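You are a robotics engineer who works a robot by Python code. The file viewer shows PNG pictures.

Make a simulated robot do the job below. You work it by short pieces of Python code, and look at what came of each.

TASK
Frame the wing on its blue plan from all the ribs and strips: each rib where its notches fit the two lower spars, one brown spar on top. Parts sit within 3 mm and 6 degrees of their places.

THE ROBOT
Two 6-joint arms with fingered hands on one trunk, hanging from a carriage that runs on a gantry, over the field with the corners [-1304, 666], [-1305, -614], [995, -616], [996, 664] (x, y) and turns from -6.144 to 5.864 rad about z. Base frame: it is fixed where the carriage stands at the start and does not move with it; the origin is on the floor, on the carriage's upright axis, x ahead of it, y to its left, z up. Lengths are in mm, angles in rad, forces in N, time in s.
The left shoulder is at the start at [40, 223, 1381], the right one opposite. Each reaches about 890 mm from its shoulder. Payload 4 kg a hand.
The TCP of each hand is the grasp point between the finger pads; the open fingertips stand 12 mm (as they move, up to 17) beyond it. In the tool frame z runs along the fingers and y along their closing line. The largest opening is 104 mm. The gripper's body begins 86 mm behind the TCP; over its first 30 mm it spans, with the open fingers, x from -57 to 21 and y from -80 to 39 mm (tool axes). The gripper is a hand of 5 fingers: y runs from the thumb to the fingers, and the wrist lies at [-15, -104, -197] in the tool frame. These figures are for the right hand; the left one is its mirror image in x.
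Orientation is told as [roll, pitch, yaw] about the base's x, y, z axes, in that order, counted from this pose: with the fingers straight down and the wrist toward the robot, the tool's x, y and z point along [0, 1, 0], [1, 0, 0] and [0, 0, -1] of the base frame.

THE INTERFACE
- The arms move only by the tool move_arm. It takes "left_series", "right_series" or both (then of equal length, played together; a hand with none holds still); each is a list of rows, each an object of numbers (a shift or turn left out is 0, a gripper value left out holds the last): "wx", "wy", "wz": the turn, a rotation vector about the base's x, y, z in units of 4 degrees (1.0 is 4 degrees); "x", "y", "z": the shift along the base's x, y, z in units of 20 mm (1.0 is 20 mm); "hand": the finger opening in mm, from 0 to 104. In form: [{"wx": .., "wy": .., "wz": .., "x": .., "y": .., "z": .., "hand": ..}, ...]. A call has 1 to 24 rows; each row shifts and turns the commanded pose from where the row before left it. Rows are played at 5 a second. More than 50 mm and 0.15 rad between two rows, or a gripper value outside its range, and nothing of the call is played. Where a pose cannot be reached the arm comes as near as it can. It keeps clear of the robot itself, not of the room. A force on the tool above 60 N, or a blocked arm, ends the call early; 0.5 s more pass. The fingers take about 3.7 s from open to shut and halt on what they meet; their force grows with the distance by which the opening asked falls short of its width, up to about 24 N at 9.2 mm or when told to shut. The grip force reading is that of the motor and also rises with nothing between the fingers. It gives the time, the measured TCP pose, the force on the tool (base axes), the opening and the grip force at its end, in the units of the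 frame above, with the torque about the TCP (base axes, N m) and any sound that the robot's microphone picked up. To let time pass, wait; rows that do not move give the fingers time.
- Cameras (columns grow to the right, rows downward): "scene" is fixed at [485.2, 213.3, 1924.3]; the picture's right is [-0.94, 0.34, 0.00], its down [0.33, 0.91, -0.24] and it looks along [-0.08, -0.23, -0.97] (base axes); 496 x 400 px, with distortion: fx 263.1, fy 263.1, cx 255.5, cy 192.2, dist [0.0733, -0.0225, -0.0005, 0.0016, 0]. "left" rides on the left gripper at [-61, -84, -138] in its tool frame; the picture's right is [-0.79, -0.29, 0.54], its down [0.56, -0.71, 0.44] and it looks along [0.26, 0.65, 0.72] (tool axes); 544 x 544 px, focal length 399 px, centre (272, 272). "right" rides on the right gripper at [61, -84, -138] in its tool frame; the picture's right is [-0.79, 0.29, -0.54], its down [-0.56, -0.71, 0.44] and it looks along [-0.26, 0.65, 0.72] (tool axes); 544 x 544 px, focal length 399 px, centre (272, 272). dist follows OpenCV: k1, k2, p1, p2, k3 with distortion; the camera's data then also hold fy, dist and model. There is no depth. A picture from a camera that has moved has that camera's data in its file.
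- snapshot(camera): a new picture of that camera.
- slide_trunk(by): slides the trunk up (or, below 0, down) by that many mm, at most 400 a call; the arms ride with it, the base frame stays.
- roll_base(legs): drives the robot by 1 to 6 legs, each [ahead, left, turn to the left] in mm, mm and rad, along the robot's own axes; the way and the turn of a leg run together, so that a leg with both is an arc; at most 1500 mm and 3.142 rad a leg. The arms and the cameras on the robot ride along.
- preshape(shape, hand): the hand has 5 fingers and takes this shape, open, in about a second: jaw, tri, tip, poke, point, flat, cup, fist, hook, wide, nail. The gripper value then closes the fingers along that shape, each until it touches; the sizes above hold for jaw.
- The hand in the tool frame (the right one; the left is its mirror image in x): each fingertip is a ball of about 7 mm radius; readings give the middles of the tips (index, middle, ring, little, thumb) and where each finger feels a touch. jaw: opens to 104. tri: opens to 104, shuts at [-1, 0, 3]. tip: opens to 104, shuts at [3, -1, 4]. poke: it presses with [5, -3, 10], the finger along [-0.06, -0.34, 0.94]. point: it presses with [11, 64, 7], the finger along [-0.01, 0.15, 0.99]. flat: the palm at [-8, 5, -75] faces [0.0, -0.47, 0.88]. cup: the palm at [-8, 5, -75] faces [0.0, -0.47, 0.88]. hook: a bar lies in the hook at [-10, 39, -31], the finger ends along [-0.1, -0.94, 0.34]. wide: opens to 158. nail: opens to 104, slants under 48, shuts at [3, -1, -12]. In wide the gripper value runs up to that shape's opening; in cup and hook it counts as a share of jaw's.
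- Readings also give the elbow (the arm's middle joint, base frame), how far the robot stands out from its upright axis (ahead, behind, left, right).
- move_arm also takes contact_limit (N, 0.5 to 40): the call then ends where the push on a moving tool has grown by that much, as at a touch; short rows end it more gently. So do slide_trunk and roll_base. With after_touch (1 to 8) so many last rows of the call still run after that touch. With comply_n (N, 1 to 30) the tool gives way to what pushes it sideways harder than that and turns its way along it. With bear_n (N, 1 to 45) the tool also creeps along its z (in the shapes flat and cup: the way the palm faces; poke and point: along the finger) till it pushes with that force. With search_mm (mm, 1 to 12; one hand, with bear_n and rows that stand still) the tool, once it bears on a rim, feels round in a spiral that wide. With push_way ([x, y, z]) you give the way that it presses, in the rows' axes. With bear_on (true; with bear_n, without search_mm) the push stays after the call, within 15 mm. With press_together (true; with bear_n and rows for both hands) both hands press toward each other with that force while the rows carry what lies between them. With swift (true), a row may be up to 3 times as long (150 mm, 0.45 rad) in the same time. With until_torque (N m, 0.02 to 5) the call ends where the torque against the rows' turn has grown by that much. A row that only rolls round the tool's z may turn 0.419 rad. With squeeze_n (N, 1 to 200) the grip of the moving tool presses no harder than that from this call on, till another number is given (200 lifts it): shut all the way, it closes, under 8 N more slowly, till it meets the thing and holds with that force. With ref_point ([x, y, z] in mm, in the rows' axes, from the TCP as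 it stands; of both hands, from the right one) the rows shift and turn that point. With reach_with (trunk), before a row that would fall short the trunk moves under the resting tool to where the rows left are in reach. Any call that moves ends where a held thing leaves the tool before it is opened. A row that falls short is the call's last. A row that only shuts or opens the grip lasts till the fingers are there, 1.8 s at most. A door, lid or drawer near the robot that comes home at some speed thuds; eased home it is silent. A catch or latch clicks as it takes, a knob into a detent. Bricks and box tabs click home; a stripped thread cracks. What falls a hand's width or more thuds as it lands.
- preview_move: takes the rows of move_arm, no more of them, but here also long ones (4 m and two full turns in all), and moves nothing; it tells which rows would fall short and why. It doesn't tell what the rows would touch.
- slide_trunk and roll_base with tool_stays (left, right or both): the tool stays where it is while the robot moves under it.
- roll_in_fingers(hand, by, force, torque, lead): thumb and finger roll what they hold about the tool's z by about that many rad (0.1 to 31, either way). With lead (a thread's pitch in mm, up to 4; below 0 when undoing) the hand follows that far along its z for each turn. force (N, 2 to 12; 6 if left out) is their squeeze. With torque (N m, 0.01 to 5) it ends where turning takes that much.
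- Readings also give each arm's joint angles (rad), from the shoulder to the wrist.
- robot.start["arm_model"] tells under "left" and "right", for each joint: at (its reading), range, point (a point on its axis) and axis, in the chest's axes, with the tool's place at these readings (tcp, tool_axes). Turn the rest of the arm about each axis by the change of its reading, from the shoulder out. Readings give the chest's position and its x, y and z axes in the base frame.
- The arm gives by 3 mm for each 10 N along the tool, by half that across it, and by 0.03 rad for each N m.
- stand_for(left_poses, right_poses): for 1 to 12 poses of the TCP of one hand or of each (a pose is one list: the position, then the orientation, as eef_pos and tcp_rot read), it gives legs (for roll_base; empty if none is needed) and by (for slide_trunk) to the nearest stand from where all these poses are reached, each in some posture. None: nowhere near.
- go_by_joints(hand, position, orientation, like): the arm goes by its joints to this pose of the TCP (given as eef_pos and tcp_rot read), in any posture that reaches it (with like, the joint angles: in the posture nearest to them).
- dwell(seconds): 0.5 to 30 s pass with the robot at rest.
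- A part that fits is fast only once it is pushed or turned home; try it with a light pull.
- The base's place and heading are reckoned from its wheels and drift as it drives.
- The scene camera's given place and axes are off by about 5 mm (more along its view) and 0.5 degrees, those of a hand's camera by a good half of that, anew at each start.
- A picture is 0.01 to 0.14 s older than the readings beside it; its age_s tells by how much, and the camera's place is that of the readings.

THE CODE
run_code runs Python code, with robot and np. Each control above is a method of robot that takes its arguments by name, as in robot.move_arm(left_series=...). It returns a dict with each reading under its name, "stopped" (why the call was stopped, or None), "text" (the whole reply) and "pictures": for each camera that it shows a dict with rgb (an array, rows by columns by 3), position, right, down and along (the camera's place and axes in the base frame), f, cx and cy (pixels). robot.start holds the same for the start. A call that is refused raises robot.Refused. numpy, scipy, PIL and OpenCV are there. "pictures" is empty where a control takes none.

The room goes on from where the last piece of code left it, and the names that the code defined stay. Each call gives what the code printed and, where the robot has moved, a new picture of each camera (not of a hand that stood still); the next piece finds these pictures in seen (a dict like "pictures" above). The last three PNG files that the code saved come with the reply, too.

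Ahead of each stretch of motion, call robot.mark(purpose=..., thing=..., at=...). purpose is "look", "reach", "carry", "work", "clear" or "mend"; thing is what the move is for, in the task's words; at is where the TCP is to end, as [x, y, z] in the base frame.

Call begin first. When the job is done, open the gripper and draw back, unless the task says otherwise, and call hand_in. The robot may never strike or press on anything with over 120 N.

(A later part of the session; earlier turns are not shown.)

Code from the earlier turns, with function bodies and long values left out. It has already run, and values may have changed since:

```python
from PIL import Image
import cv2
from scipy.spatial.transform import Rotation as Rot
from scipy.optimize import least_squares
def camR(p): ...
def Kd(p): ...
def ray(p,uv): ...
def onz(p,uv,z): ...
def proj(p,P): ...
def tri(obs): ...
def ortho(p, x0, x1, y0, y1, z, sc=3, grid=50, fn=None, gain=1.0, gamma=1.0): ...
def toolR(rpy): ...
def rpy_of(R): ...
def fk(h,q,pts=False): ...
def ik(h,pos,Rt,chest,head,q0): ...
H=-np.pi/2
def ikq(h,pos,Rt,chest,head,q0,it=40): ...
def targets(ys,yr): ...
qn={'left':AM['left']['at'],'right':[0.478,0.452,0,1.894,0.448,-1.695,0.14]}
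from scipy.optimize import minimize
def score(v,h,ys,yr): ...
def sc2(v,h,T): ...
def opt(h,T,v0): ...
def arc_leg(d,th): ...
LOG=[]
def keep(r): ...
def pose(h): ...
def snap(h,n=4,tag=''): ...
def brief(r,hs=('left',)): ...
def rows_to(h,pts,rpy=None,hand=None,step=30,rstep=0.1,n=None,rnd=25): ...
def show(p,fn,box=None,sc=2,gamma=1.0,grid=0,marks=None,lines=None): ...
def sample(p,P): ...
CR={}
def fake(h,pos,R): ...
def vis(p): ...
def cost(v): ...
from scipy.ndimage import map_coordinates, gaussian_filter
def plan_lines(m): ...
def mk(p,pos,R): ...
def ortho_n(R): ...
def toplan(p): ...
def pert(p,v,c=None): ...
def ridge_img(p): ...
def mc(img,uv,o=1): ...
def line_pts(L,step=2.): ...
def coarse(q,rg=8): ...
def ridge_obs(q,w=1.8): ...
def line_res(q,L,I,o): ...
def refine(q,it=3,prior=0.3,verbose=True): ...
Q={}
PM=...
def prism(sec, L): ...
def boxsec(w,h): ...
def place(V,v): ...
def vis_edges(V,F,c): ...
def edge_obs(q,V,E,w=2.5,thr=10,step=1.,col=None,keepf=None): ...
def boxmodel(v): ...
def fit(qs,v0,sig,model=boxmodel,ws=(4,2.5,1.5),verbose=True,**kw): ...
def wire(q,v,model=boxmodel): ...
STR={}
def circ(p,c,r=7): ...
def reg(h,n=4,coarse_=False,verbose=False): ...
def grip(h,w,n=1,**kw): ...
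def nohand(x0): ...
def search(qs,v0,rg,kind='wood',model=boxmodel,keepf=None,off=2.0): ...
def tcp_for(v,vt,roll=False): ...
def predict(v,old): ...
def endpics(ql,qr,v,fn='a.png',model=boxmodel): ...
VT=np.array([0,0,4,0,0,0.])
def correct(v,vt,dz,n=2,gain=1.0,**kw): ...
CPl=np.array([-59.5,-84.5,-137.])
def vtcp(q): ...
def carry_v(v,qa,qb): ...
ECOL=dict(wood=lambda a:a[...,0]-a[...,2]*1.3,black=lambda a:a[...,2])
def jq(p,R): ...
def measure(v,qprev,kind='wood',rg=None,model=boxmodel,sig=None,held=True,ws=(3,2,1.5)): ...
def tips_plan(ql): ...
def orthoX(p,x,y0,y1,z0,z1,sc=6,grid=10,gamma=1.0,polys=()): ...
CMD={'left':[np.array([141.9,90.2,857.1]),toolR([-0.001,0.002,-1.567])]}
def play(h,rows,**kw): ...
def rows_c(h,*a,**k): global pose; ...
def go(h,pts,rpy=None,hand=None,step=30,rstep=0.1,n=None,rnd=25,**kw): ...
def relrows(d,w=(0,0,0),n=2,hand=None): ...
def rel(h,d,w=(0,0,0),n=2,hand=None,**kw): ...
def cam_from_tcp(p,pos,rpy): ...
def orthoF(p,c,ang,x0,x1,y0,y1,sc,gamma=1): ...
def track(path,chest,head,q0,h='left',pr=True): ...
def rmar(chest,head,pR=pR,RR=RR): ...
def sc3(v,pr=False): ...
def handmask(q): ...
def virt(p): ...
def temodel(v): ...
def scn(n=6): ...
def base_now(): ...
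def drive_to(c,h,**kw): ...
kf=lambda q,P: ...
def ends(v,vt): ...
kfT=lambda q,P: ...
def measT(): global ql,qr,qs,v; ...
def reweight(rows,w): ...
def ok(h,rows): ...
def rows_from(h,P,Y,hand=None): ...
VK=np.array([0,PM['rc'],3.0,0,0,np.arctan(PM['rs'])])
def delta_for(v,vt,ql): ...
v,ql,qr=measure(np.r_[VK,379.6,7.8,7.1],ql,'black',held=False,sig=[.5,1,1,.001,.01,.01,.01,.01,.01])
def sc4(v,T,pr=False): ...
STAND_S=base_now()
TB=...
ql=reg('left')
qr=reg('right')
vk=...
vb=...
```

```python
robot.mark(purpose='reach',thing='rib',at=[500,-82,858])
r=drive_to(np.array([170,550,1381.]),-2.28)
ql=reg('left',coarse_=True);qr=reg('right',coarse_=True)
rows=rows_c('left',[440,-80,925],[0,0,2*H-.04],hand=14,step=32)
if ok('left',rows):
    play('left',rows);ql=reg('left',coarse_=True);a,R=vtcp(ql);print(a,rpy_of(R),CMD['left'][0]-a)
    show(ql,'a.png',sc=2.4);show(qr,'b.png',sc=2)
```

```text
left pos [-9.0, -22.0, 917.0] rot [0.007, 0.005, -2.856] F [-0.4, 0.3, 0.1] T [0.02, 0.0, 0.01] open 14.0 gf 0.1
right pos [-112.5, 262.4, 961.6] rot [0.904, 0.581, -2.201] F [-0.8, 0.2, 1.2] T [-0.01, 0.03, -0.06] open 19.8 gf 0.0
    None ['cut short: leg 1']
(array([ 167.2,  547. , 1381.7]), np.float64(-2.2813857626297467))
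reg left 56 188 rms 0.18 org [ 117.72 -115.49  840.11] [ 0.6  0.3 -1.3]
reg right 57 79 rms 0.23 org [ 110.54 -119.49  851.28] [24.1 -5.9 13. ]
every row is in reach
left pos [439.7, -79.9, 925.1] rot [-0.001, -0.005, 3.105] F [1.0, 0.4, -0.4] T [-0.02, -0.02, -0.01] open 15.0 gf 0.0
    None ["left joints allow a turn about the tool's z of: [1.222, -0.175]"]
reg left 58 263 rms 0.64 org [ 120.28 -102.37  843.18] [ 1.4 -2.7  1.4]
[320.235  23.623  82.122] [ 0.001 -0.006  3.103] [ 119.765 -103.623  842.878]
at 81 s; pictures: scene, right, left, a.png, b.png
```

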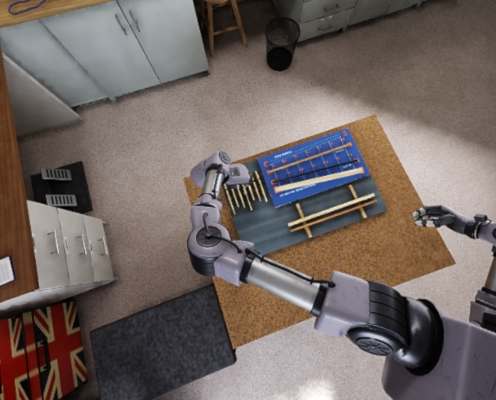

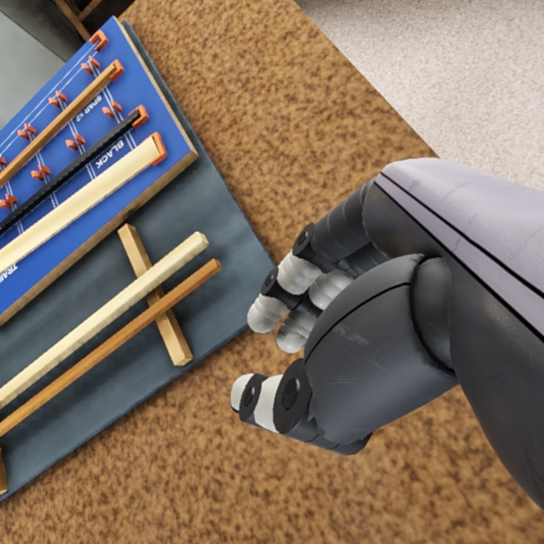

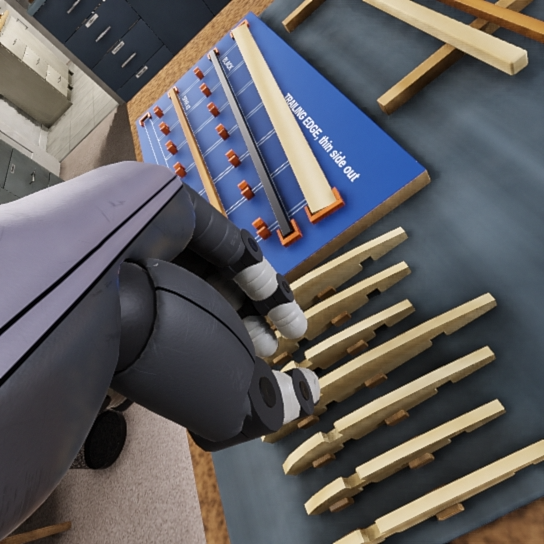

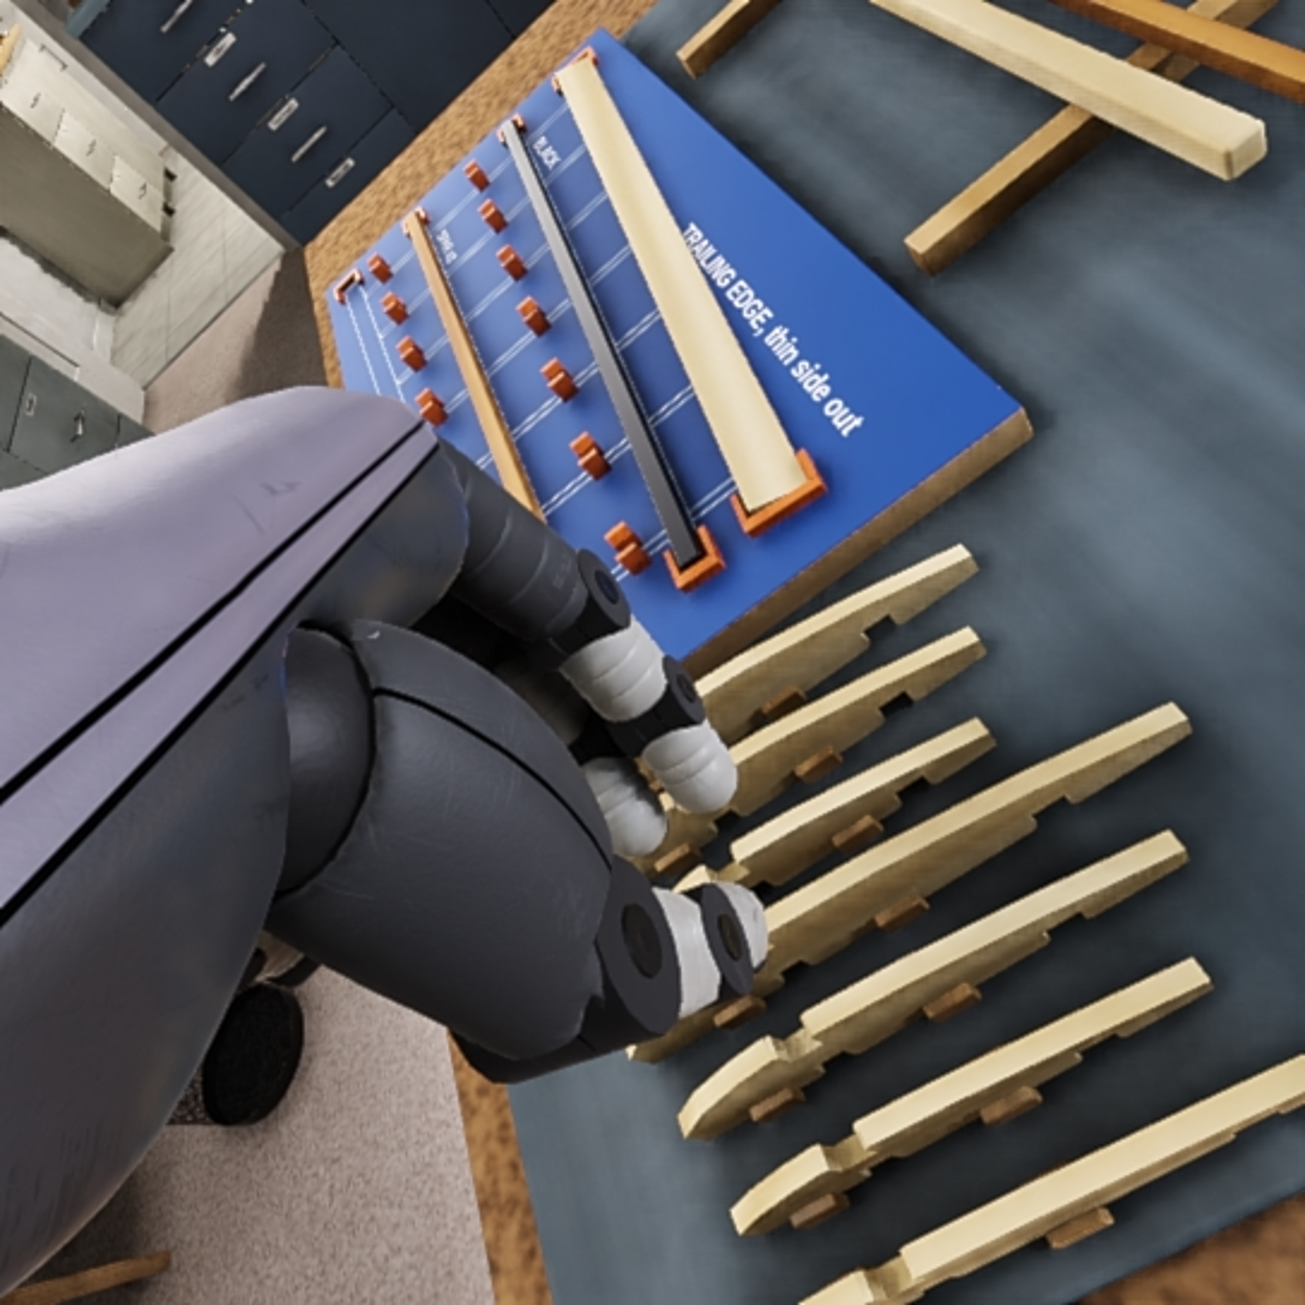

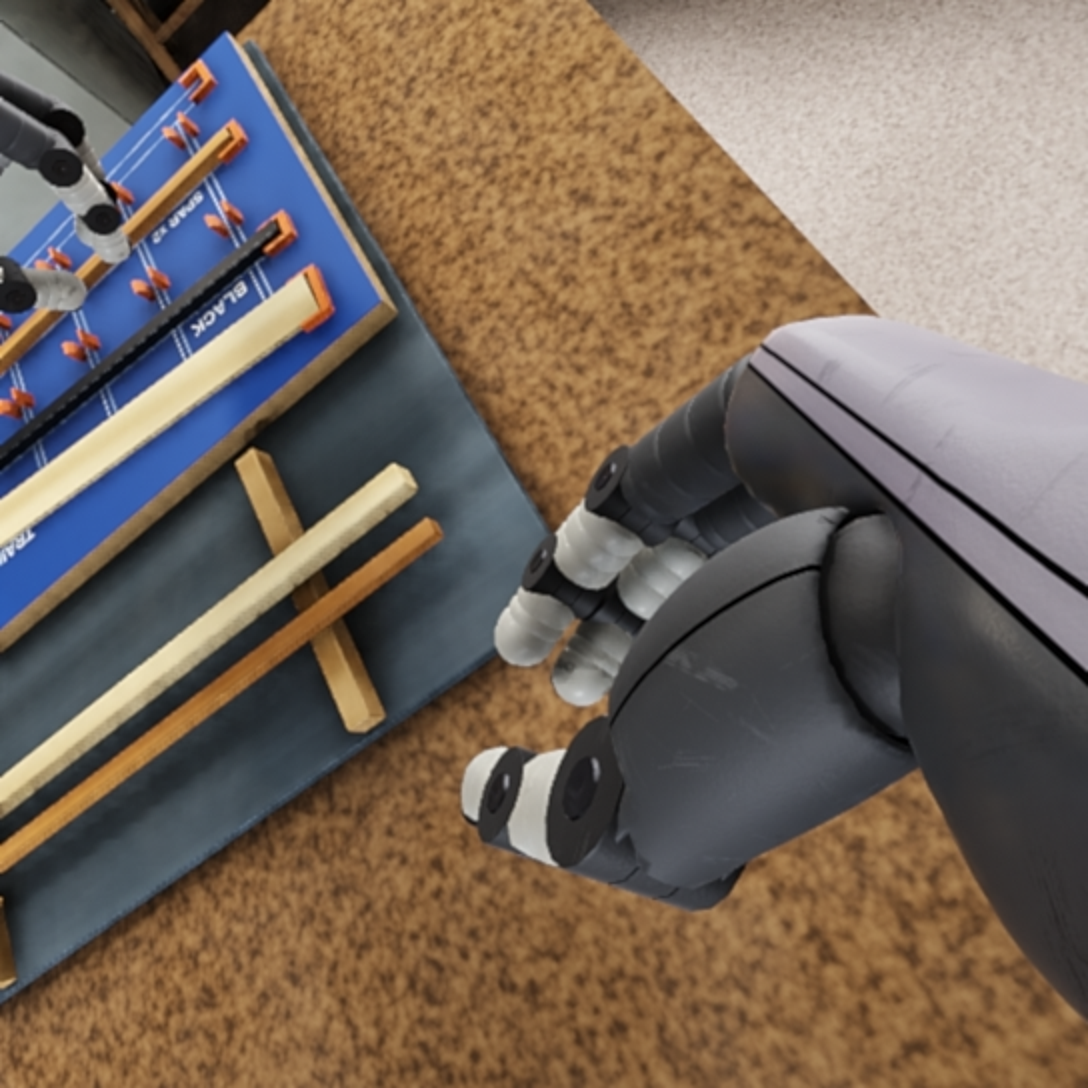

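```python
del Q[57],Q[58]
ECOL['blue']=lambda a:a[...,2]-a[...,0]*.5-a[...,1]*.5
def rectmodel(v):
    V,F=prism(boxsec(v[7],0.02),v[6]);return place(V,v),F
def fit_lines(qs,L,col,w=3):
    out=[]
    for q in qs: out.append(edge_obs(q,np.array(L,float),[(0,1)],w,thr=8,col=col))
    n=np.cross(np.subtract(L[1],L[0]),[0,0,1.]);n/=np.linalg.norm(n)
    g=lambda u:np.array([L[0]+n*u[0],L[1]+n*u[1]])
    o=least_squares(lambda u:np.concatenate([line_res(q,g(u)[None],*ob) for q,ob in zip(qs,out)]+[[3*(u[0]-u[1])]]),[0,0],loss='soft_l1',f_scale=.3)
    print(g(o.x).round(2).tolist(),[len(x[0]) for x in out],np.sqrt(np.mean(o.fun**2)).round(2));return g(o.x)
ECOL['B']=lambda a:a[...,2]
qq=[Q[i] for i in (0,3,4,5,7,23,32,54)]
BE=[]
for L in ([(-205,152.6,0),(205,152.6,0)],[(-205,-77.5,0),(205,-77.5,0)],[(215,-70,0),(215,145,0)],[(-215,-70,0),(-215,145,0)]):
    BE.append(fit_lines(qq,fit_lines(qq,np.array(L,float),ECOL['B'],4),ECOL['B'],2))
# text patches
def patch(q,c,hw=(11,9),sc=3):
    X,Y=np.meshgrid(np.arange(-hw[0],hw[0],1/sc),np.arange(-hw[1],hw[1],1/sc));P=np.stack([X+c[0],Y+c[1],X*0],-1)
    uv=proj(q,P)
    if uv.min()<2 or uv.max()>541 or mc(handmask(q).astype(float),uv).max()>0: return None
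    a=sample(q,P)
    if ((a[...,2]-a[...,0])<-8).mean()>0.01: return None
    g=a[...,1];g=gaussian_filter(g,2)-gaussian_filter(g,8);return (g/g.std()).astype(np.float32)
PT=[]
for c,i,hw in [((x,119),3,(11,6)) for x in (95,115,135,155,172)]+[((x,-58),3,(11,6)) for x in (72,92,112,130)]+[((-135,13),5,(20,6)),((-135,88),5,(20,6))]:
    t=patch(Q[i],c,hw);print(c,t is not None,end=' ')
    if t is not None: PT.append((np.array(c,float),hw,t))
Image.fromarray(np.clip(np.hstack([t for c,hw,t in PT])[::-1]*50+128,0,255).astype(np.uint8)).resize((1600,70)).save('a.png')
ortho(Q[55],-220,220,-90,160,0,sc=3.2,grid=20,fn='b.png')
```

```text
[[-205.0, 152.59, 0.0], [205.0, 153.28, 0.0]] [0, 164, 155, 347, 125, 140, 132, 0] 0.54
[[-205.0, 152.57, 0.0], [205.0, 153.28, 0.0]] [0, 166, 156, 351, 128, 138, 134, 0] 0.53
[[-205.0, -76.8, 0.0], [205.0, -76.96, 0.0]] [198, 323, 255, 410, 181, 165, 0, 215] 0.3
[[-205.0, -76.8, 0.0], [205.0, -76.97, 0.0]] [200, 324, 257, 410, 184, 168, 0, 215] 0.3
[[214.33, -70.0, 0.0], [214.62, 145.0, 0.0]] [149, 0, 5, 155, 0, 0, 0, 73] 0.18
[[214.31, -70.0, 0.0], [214.66, 145.0, 0.0]] [150, 0, 5, 160, 0, 0, 0, 74] 0.17
[[-216.01, -70.0, 0.0], [-216.11, 145.0, 0.0]] [0, 0, 0, 60, 0, 0, 0, 13] 0.96
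[[-216.11, -70.0, 0.0], [-216.14, 145.0, 0.0]] [0, 0, 0, 57, 0, 0, 0, 1] 0.28
(95, 119) True (115, 119) True (135, 119) True (155, 119) True (172, 119) False (72, -58) True (92, -58) True (112, -58) True (130, -58) True (-135, 13) True (-135, 88) True
at 81 s; pictures: a.png, b.png
```

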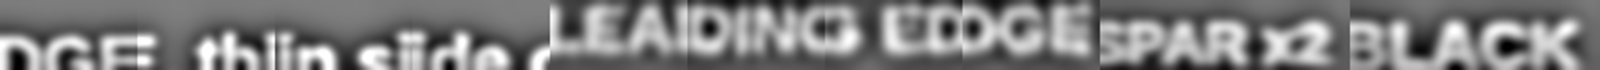

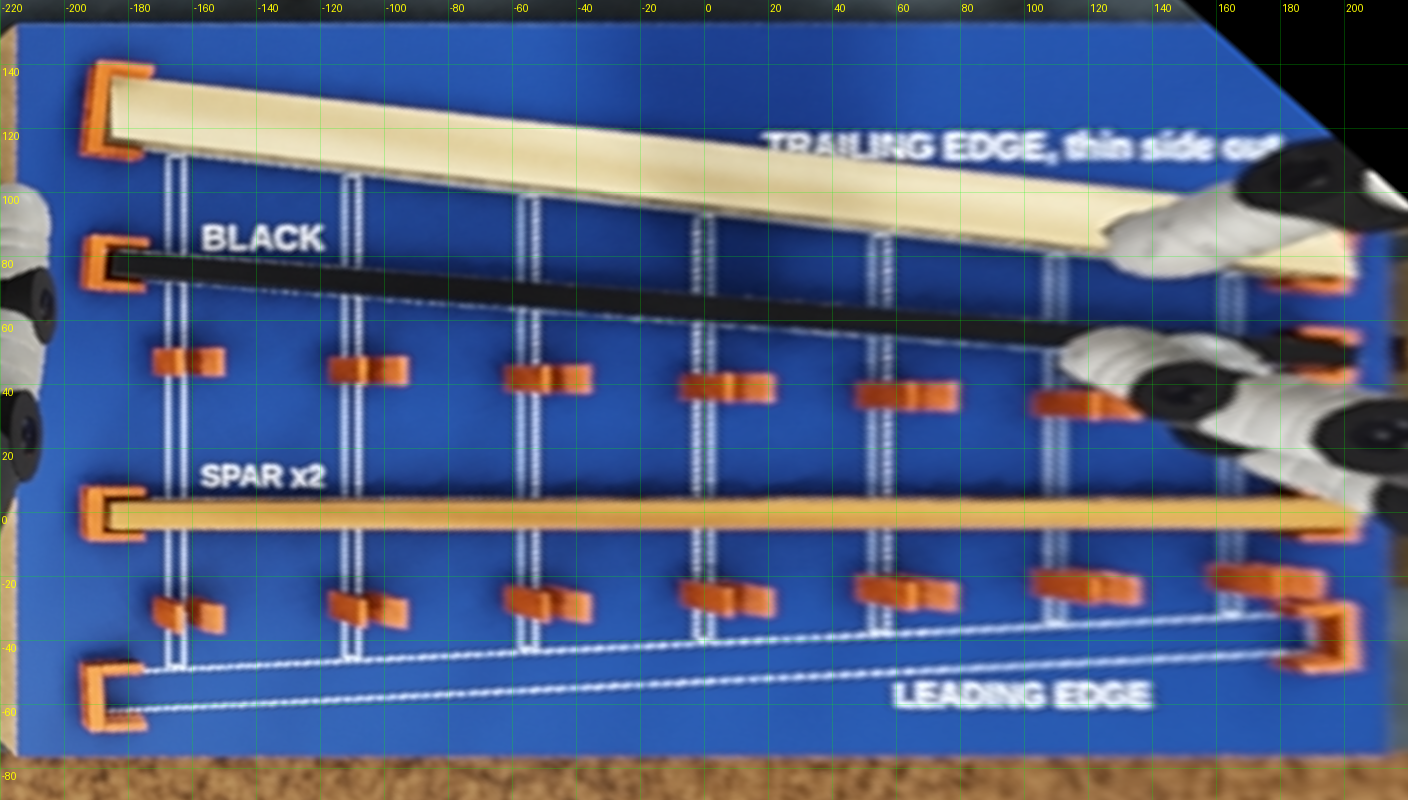

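```python
PT=[]
for c,i,hw in [((x,113.5),3,(11,6)) for x in (98,115,135,155,170)]+[((x,-58),3,(11,6)) for x in (72,92,112,130)]+[((-138,11.5),5,(20,5.5)),((-138,86),5,(20,5))]:
    t=patch(Q[i],c,hw)
    if t is not None: PT.append((np.array(c,float),hw,t))
BEV=np.array([(-205,153,0),(205,153,0),(-205,-76.9,0),(205,-76.9,0),(214.8,-70,0),(214.8,145,0),(-215.2,-70,0),(-215.2,145,0)],float);BEE=np.array([(0,1),(2,3),(4,5),(6,7)])
STATIC=dict(b=(np.array([0.4,0.13,4,0,0,.0021,380,7.75,7.75]),boxmodel,'wood',174),
            k=(np.array([0,62.92,4,0,0,-.0759,380,7.6,7.75]),boxmodel,'black',174),
            te=(np.array([0,104.4,0,0,0,-.1125,380,19.8,7.9]),temodel,'wood',172),
            le=(STR['le'],boxmodel,None,999),b2=(STR['b2'],boxmodel,None,999))
TO=np.array([118.2,-115.7,840.3]); RIDGE_MIN=[6]; OCC=[]
def patch_obs(q):
    out=[]
    for c,hw,t in PT:
        g=patch(q,c,hw)
        if g is None: continue
        try:
            cc,W=cv2.findTransformECC(t,g,np.eye(2,3,dtype=np.float32),cv2.MOTION_TRANSLATION,(3,30,1e-3),None,1)
            if cc>0.75 and np.abs(W[:,2]).max()<7: out.append((np.r_[c,0],proj(q,np.r_[c+W[:,2]/3,0])))
        except cv2.error: pass
    return out
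def refine2(q,cen,ws=(4,2.5,1.5),sp=1.0,sr=.003,verbose=True):
    q0=q;u=np.zeros(6);L=plan_lines(PM)
    for w in ws:
        q=pert(q0,u,cen);D=[]
        I,o=ridge_obs(q,min(w,2.2));k=I>=RIDGE_MIN[0];D.append((L,I[k],o[k],1.0 if w<3 else 0.3))
        D.append((BEV[BEE],)+edge_obs(q,BEV,BEE,w,col=ECOL['B'],step=2)+(.3,))
        for nm,(vv,md,kind,xm) in STATIC.items():
            V,F=md(vv);E=np.array(vis_edges(V,F,q['position'])[0]);D.append((V[E],)+edge_obs(q,V,E,w,col=ECOL.get(kind),step=1.5,keepf=lambda q,P:np.abs(P[:,0])<xm)+(.5,))
        PO=patch_obs(q)
        def f(u):
            q=pert(q0,u,cen);c=.25*w;out=[]
            for d in D:
                r_=line_res(q,*d[:3]);out.append(d[3]*np.sign(r_)*c*np.sqrt(np.log1p((r_/c)**2)))
            for P,uv in PO:
                r_=proj(q,P)-uv;out.append(3*np.sign(r_)*c*np.sqrt(np.log1p((r_/c)**2)))
            return np.concatenate(out+[u[:3]/sp,u[3:]/300/sr])
        o=least_squares(f,u);u=o.x
    q=pert(q0,u,cen)
    if verbose:
        C=np.linalg.inv(o.jac.T@o.jac)
        print('  reg2',q['id'],'n',[len(d[1]) for d in D],len(PO),'med',[round(float(np.median(np.abs(line_res(q,*d[:3])))),2) if len(d[1]) else 0 for d in D],'du',u[:3].round(2),(u[3:]/.3).round(1),'sd',np.sqrt(np.diag(C))[:3].round(2))
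    return q
RB=Rot.from_rotvec(toolR([0,0,H]).T@Rot.from_matrix(toolR([.0035,.003,H])@toolR([0,0,H]).T).as_rotvec()).as_matrix()
def regL(p=None,**kw):
    if p is None: p=snap('left')
    R=p['R']@RB;a=p['tcp']-TO
    q=refine2(mk(p,a+R@CPl,ortho_n(CR['left'])@R.T),a,**kw);Q[p['id']]=q
    a,R=vtcp(q);print('  vtcp',a.round(2),(rpy_of(R)*1000).round(1),'TO',(p['tcp']-a).round(1),'cmd-',(CMD['left'][0]-a).round(1));return q
q56=regL(LOG[56]);ql=regL(LOG[58])
ims=[orthoX(ql,240.5+24*j,-40,140,-20,30,sc=8,gamma=.8) for j in (2,3,4,5)]
Image.fromarray(np.vstack([np.array(i) for i in ims])).save('b.png')
ortho(ql,225,400,-40,140,-12,sc=7,grid=10,fn='a.png')
```

```text
reg2 56 n [184, 87, 44, 87, 78, 0, 0] 0 med [0.11, 0.28, 0.26, 0.57, 0.48, 0, 0] du [ 0.14 -0.12 -0.68] [1.9 1.9 1.4] sd [0.22 0.2  0.35]
  vtcp [-127.06   93.58   76.02] [    8.2     6.7 -2854.6] TO [ 118.1 -115.6  841. ] cmd- [ 567.1 -173.6  849. ]
  reg2 58 n [380, 410, 289, 440, 428, 230, 1] 6 med [0.16, 0.73, 0.22, 0.33, 1.24, 0.43, 0.54] du [-1.17  1.95 -1.97] [-4.7  2.2  1. ] sd [0.26 0.26 0.38]
  vtcp [320.33  37.75  82.83] [   7.3   -4.1 3106. ] TO [ 119.4 -117.6  842.3] cmd- [ 119.7 -117.7  842.2]
at 81 s; pictures: b.png, a.png
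```

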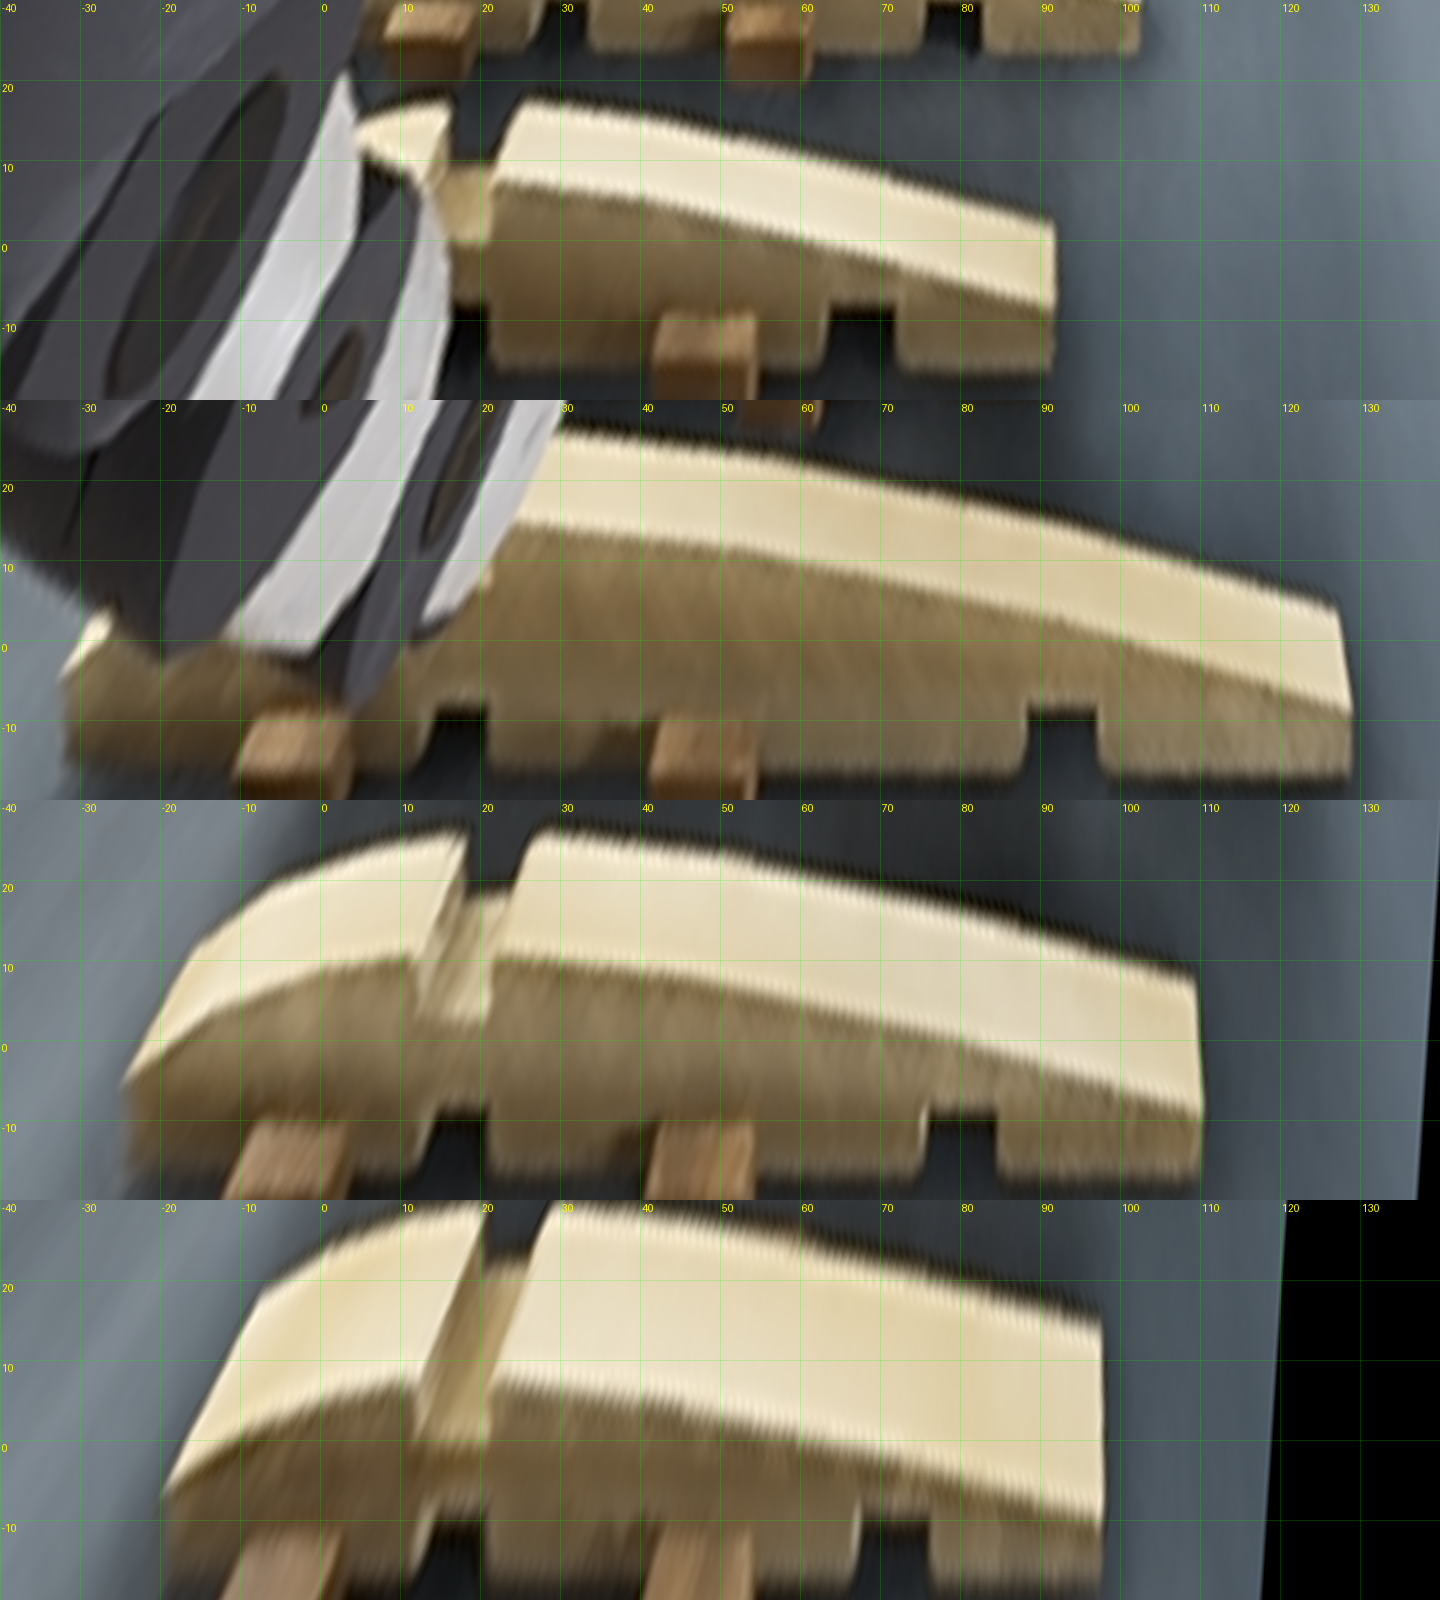

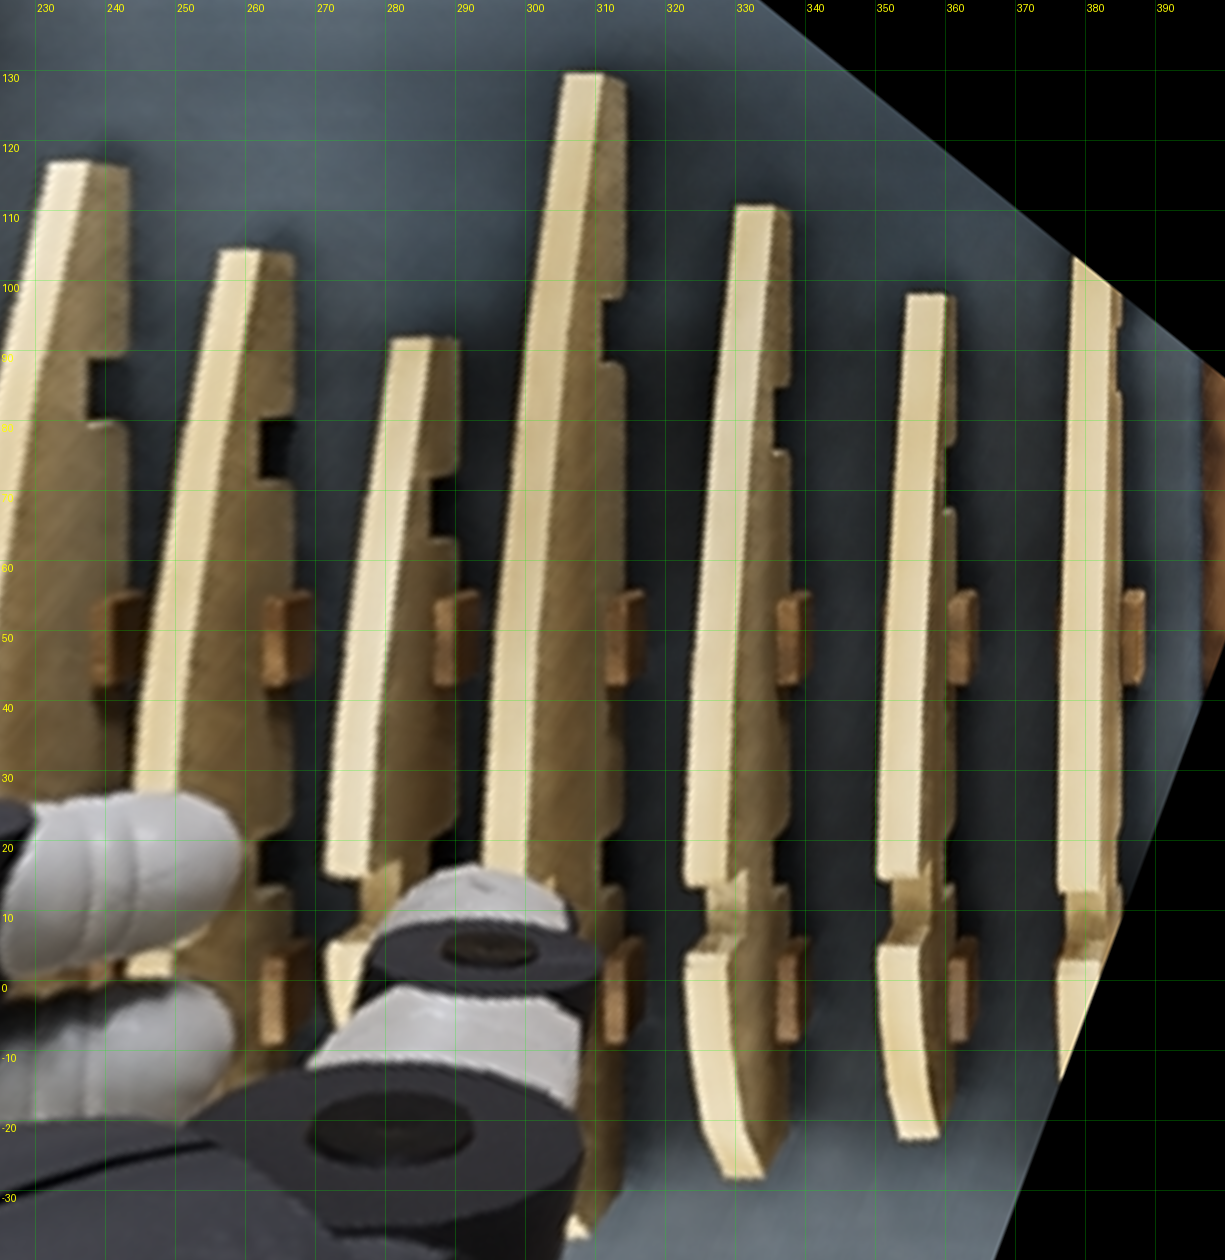

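```python
_ve=vis_edges
def vis_edges(V,F,c): return F(V,c) if callable(F) else _ve(V,F,c)
RP=dict(t=5.3,H0=27.3,Hs=-.023,hn=11.5,ht=8.,gn=.5,gt=.5,nw=4.5,tw=4.6,nd=8.2,td=8.,ch=0.8,p1=.78,p2=.95,p3=.91,p4=.64,rw=4.6)
def ribpoly(i,m=None):
    m=m or RP;x=55*(i-3);yn=PM['l0']+PM['ls']*x+m['gn'];yt=PM['t0']+PM['ts']*x-m['gt'];yr=PM['rc']+PM['rs']*x;c=yt-yn;Hh=m['H0']+m['Hs']*x
    def notch(y,w): return [(y-w-m['ch'],0),(y-w,1.5),(y-w,m['nd']),(y+w,m['nd']),(y+w,1.5),(y+w+m['ch'],0)]
    return np.array([(yn,0)]+notch(0,m['nw'])+notch(yr,m['rw'])+[(yt,0),(yt,m['ht']),(yn+.75*c,m['p4']*Hh),(yn+.52*c,m['p3']*Hh),(m['tw']+.3,Hh),(m['tw'],Hh-m['td']),(-m['tw'],Hh-m['td']),(-m['tw']-.3,Hh),(yn+.18*c,m['p2']*Hh),(yn+.09*c,m['p1']*Hh),(yn,m['hn'])])
def ribF(V,c):
    n=len(V)//2;ax=V[n]-V[0];near=n if ax@(c-V[n])>0 else 0;far=n-near;E=[]
    for k in range(n):
        k2=(k+1)%n;E.append((near+k,near+k2));nr=np.cross(V[k2]-V[k],ax)
        if nr@(c-V[k])>0 and k>=13: E.append((far+k,far+k2))
    for k in (14,17,20,23): E.append((k,n+k))
    E=[e for e in E if np.linalg.norm(V[e[0]]-V[e[1]])>3]
    return E,E
def ribmodel(i,m=None):
    P=ribpoly(i,m);t=(m or RP)['t'];V0=np.array([(sx*t/2,y,z) for sx in (-1,1) for y,z in P])
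    return lambda v:(place(V0,v),ribF)
ORD=[2,4,6,0,3,5,1];RK={}
for j,i in enumerate(ORD):
    qs_=[ql]+([Q[0],Q[5],Q[54]] if j==0 else [])
    RK[i]=fit(qs_,[239.5+24*j,17.2,-12,0,0,0],[1.5,1,.05 if j else 1,.002,.005,.005],ribmodel(i),ws=(3,2,1.5),thr=6)
show(ql,'a.png',(250,210,544,544),4,lines=sum([wire(ql,RK[i],ribmodel(i)) for i in RK],[]))
show(Q[54],'b.png',(0,440,130,544),7,lines=wire(Q[54],RK[2],ribmodel(2)))
```

```text
fit [239.51  17.26 -13.6 ] rpy mrad [-0.2 -0.1 -0.5] [] [234, 327, 163, 185] rms 0.27
fit [264.14  16.95 -12.  ] rpy mrad [-0.3  1.2 -2.6] [] [219] rms 0.21
fit [287.82  17.16 -12.  ] rpy mrad [-0.4  1.3 -2.7] [] [261] rms 0.25
fit [311.61  16.51 -12.  ] rpy mrad [-0.3  2.9 -0.9] [] [327] rms 0.19
fit [335.28  18.38 -12.01] rpy mrad [ 0.1  5.2 -1.5] [] [411] rms 0.22
fit [358.95  18.26 -12.  ] rpy mrad [-0.1  4.7 -0.9] [] [378] rms 0.19
fit [382.64  18.29 -12.  ] rpy mrad [-0.2  3.1 -0.1] [] [275] rms 0.17
at 81 s; pictures: a.png, b.png
```

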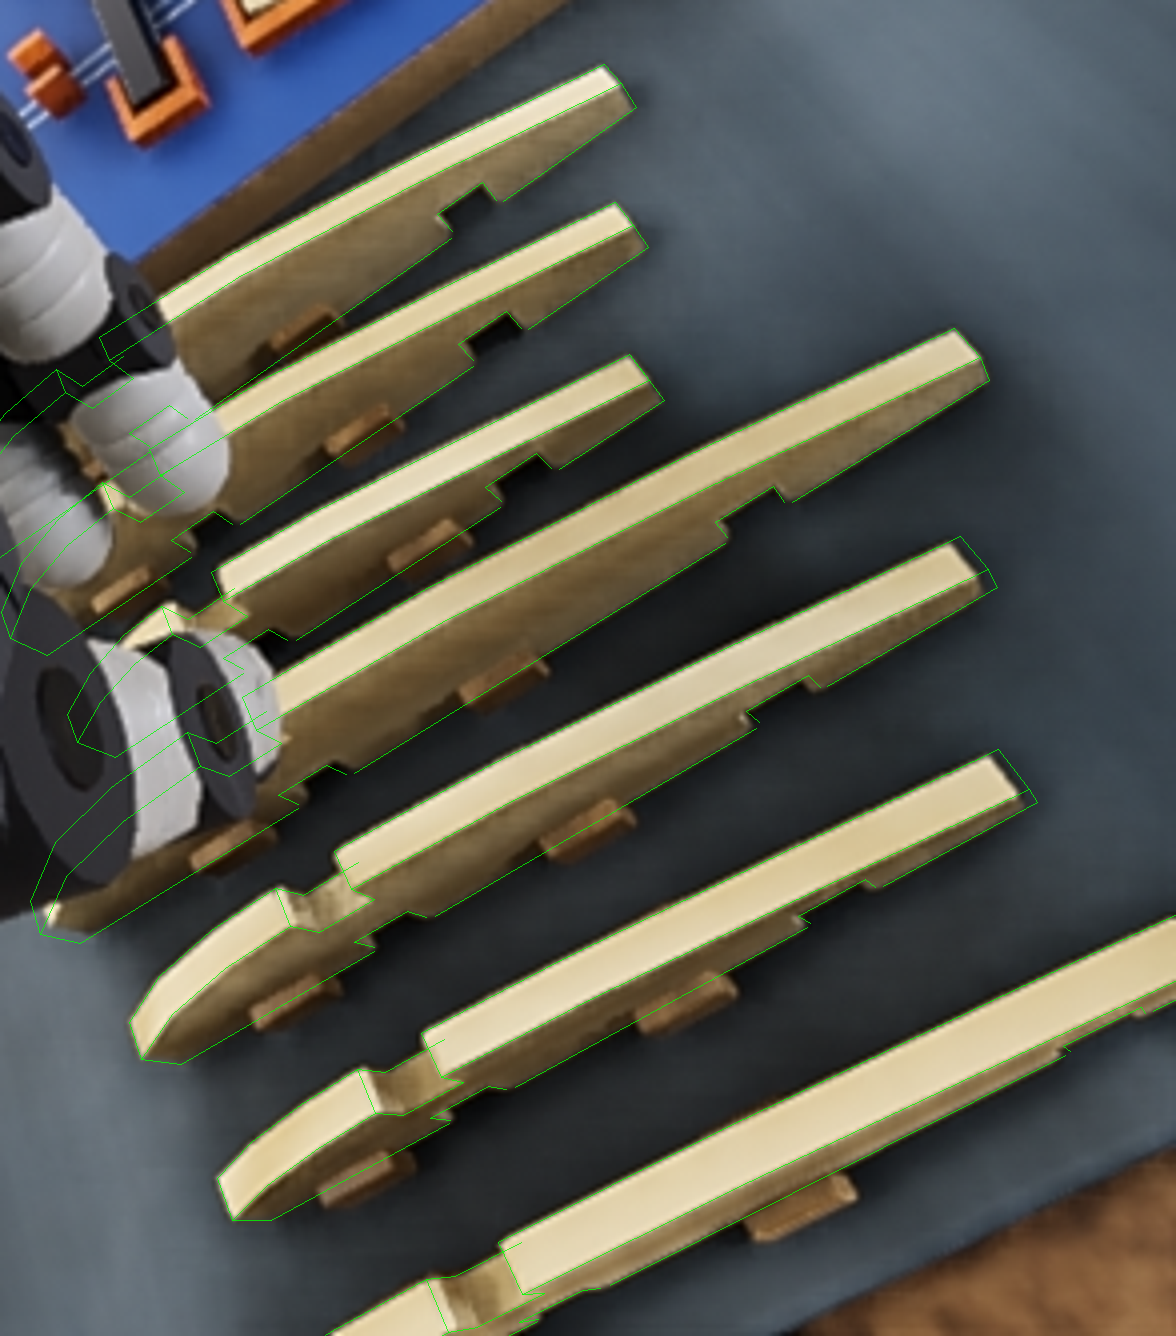

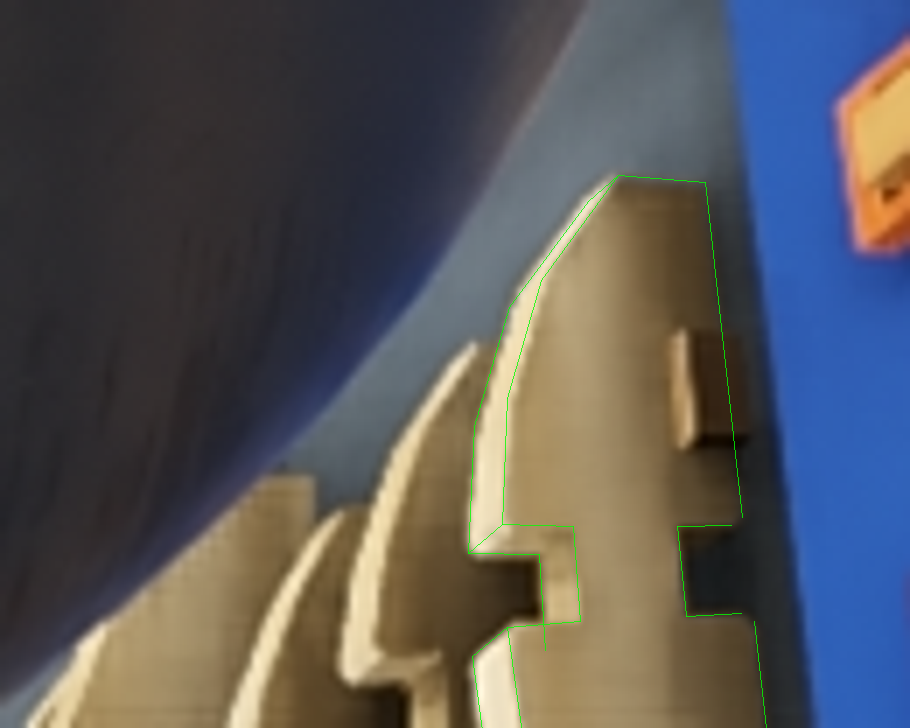

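```python
def joint(views,free,ws=(3,2,1.5),dz=None):
    global RP
    ids=sorted({i for q,i in views})
    for w in ws:
        D=[]
        for q,i in views:
            V,F=ribmodel(i)(RK[i]);E=np.array(vis_edges(V,F,q['position'])[0]);D.append((q,i,E)+edge_obs(q,V,E,w,thr=6,step=.7))
        def unpack(u):
            m=dict(RP)
            for k,d in zip(free,u): m[k]=RP[k]+d*(.01 if k[0]=='p' else .003 if k=='Hs' else .3)
            K={i:RK[i]+np.r_[u[len(free)+1+4*j],u[len(free)+2+4*j],u[len(free)]*.5,0,u[len(free)+3+4*j]*.003,u[len(free)+4+4*j]*.003] for j,i in enumerate(ids)};return m,K
        def f(u):
            m,K=unpack(u);r_=np.concatenate([line_res(q,ribmodel(i,m)(K[i])[0][E],I,o) for q,i,E,I,o in D]);c=.3*w
            return np.r_[np.sign(r_)*c*np.sqrt(np.log1p((r_/c)**2)),.3*u]
        o=least_squares(f,np.zeros(len(free)+1+4*len(ids)));RP,K=unpack(o.x);RK.update(K)
    print({k:round(float(x),3) for k,x in RP.items()})
    for i in ids: print(i,RK[i][:3].round(2),(RK[i][3:]*1000).round(1))
for j,i in enumerate(ORD): RK[i]=np.array([239.3+23.9*j,17.2,-13.8,0,0,0])
VIEWS=[(ql,i) for i in ORD]+[(Q[k],2) for k in (0,5,54,4)]
joint(VIEWS,list(RP))
```

```text
{'t': 5.384, 'H0': 27.366, 'Hs': -0.023, 'hn': 12.196, 'ht': 7.897, 'gn': 0.738, 'gt': 1.16, 'nw': 4.411, 'tw': 4.378, 'nd': 8.049, 'td': 8.236, 'ch': 0.8, 'p1': 0.76, 'p2': 0.921, 'p3': 0.906, 'p4': 0.65, 'rw': 4.272}
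0 [310.8   17.21 -13.52] [ 0.   8.  -2.6]
1 [382.41  17.51 -13.52] [ 0.   4.4 -0.5]
2 [239.55  17.22 -13.52] [0.  2.8 0. ]
3 [334.69  17.63 -13.52] [ 0.   5.3 -2. ]
4 [263.03  17.44 -13.52] [ 0.   9.2 -4.3]
5 [358.54  17.62 -13.52] [ 0.   6.3 -1.2]
6 [286.89  17.66 -13.52] [ 0.   7.8 -4.7]
at 81 s; pictures: none, as the robot has not moved
```

```python
RG=Rot.from_euler('y',.08).as_matrix()@toolR([0,0,2*H-.05]);PIN=np.array([0.2,-2.2,6.5])
def ribH(i): return RP['H0']+RP['Hs']*55*(i-3)
def grasp_local(i): return np.array([0,[19,18.5,18,17.5,16.8,16,15.2][i],ribH(i)-[8.5,8.3,8,7.8,7.3,6.8,6.4][i]])
def grasp_vtcp(i,vr): return vr[:3]+grasp_local(i)-RG@PIN
TO=np.array([118.6,-117,840.6])
i=1
g=grasp_vtcp(i,RK[i])+[119.6,-117.6,842.2];print(g)
rows=rows_c('left',[g+[0.8,0,45],g+[0.8,0,20]],RG,hand=10,step=14,n=9)
if ok('left',rows):
    r=play('left',rows);print(r['left_fingertips']);ql=regL(sp=.7,sr=.002)
    vr=fit([ql],np.r_[383.3,17.4,-13.8,0,0,0],[1.5,1.5,.3,.002,.005,.005],ribmodel(i),ws=(4,2.5,1.5),thr=6,step=.7)
    vn=fit([ql],np.r_[359.3,17.4,-13.8,0,0,0],[1.5,1.5,.3,.002,.005,.005],ribmodel(5),ws=(4,2.5,1.5),thr=6,step=.7)
    print('to grasp',grasp_vtcp(i,vr)-vtcp(ql)[0])
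    show(ql,'a.png',sc=2.4,lines=wire(ql,vr,ribmodel(i))+wire(ql,vn,ribmodel(5)))
```

```text
[500.347 -81.284 856.908]
every row is in reach
left pos [500.3, -81.6, 875.9] rot [0.0, -0.078, 3.087] F [-0.5, 0.3, 0.1] T [-0.03, 0.01, 0.01] open 11.4 gf 0.1
    None ["left joints allow a turn about the tool's z of: [0.349, -0.698]"]
[[-7.3, 12.1, 3.9], [9.9, 12.0, 4.0], [26.3, -6.8, -55.0], [42.3, -9.7, -61.3], [0.2, -12.6, 2.4]]
  reg2 59 n [306, 409, 371, 291, 440, 4, 0] 5 med [0.19, 0.43, 0.28, 0.28, 0.77, 0.1, 0] du [0.59 0.59 0.2 ] [-1.4  1.2  1.1] sd [0.45 0.28 0.37]
  vtcp [382.29  35.99  35.5 ] [   5.   -76.2 3087.9] TO [ 118.  -117.6  840.4] cmd- [ 118.9 -117.3  841.4]
fit [383.64  17.37 -13.77] rpy mrad [ 0.4  2.7 -0.5] [] [395] rms 0.18
fit [359.8   17.56 -13.8 ] rpy mrad [ 0.1 -0.4  0.7] [] [275] rms 0.18
to grasp [ -0.309   0.187 -21.035]
at 83 s; pictures: scene, left, a.png
```

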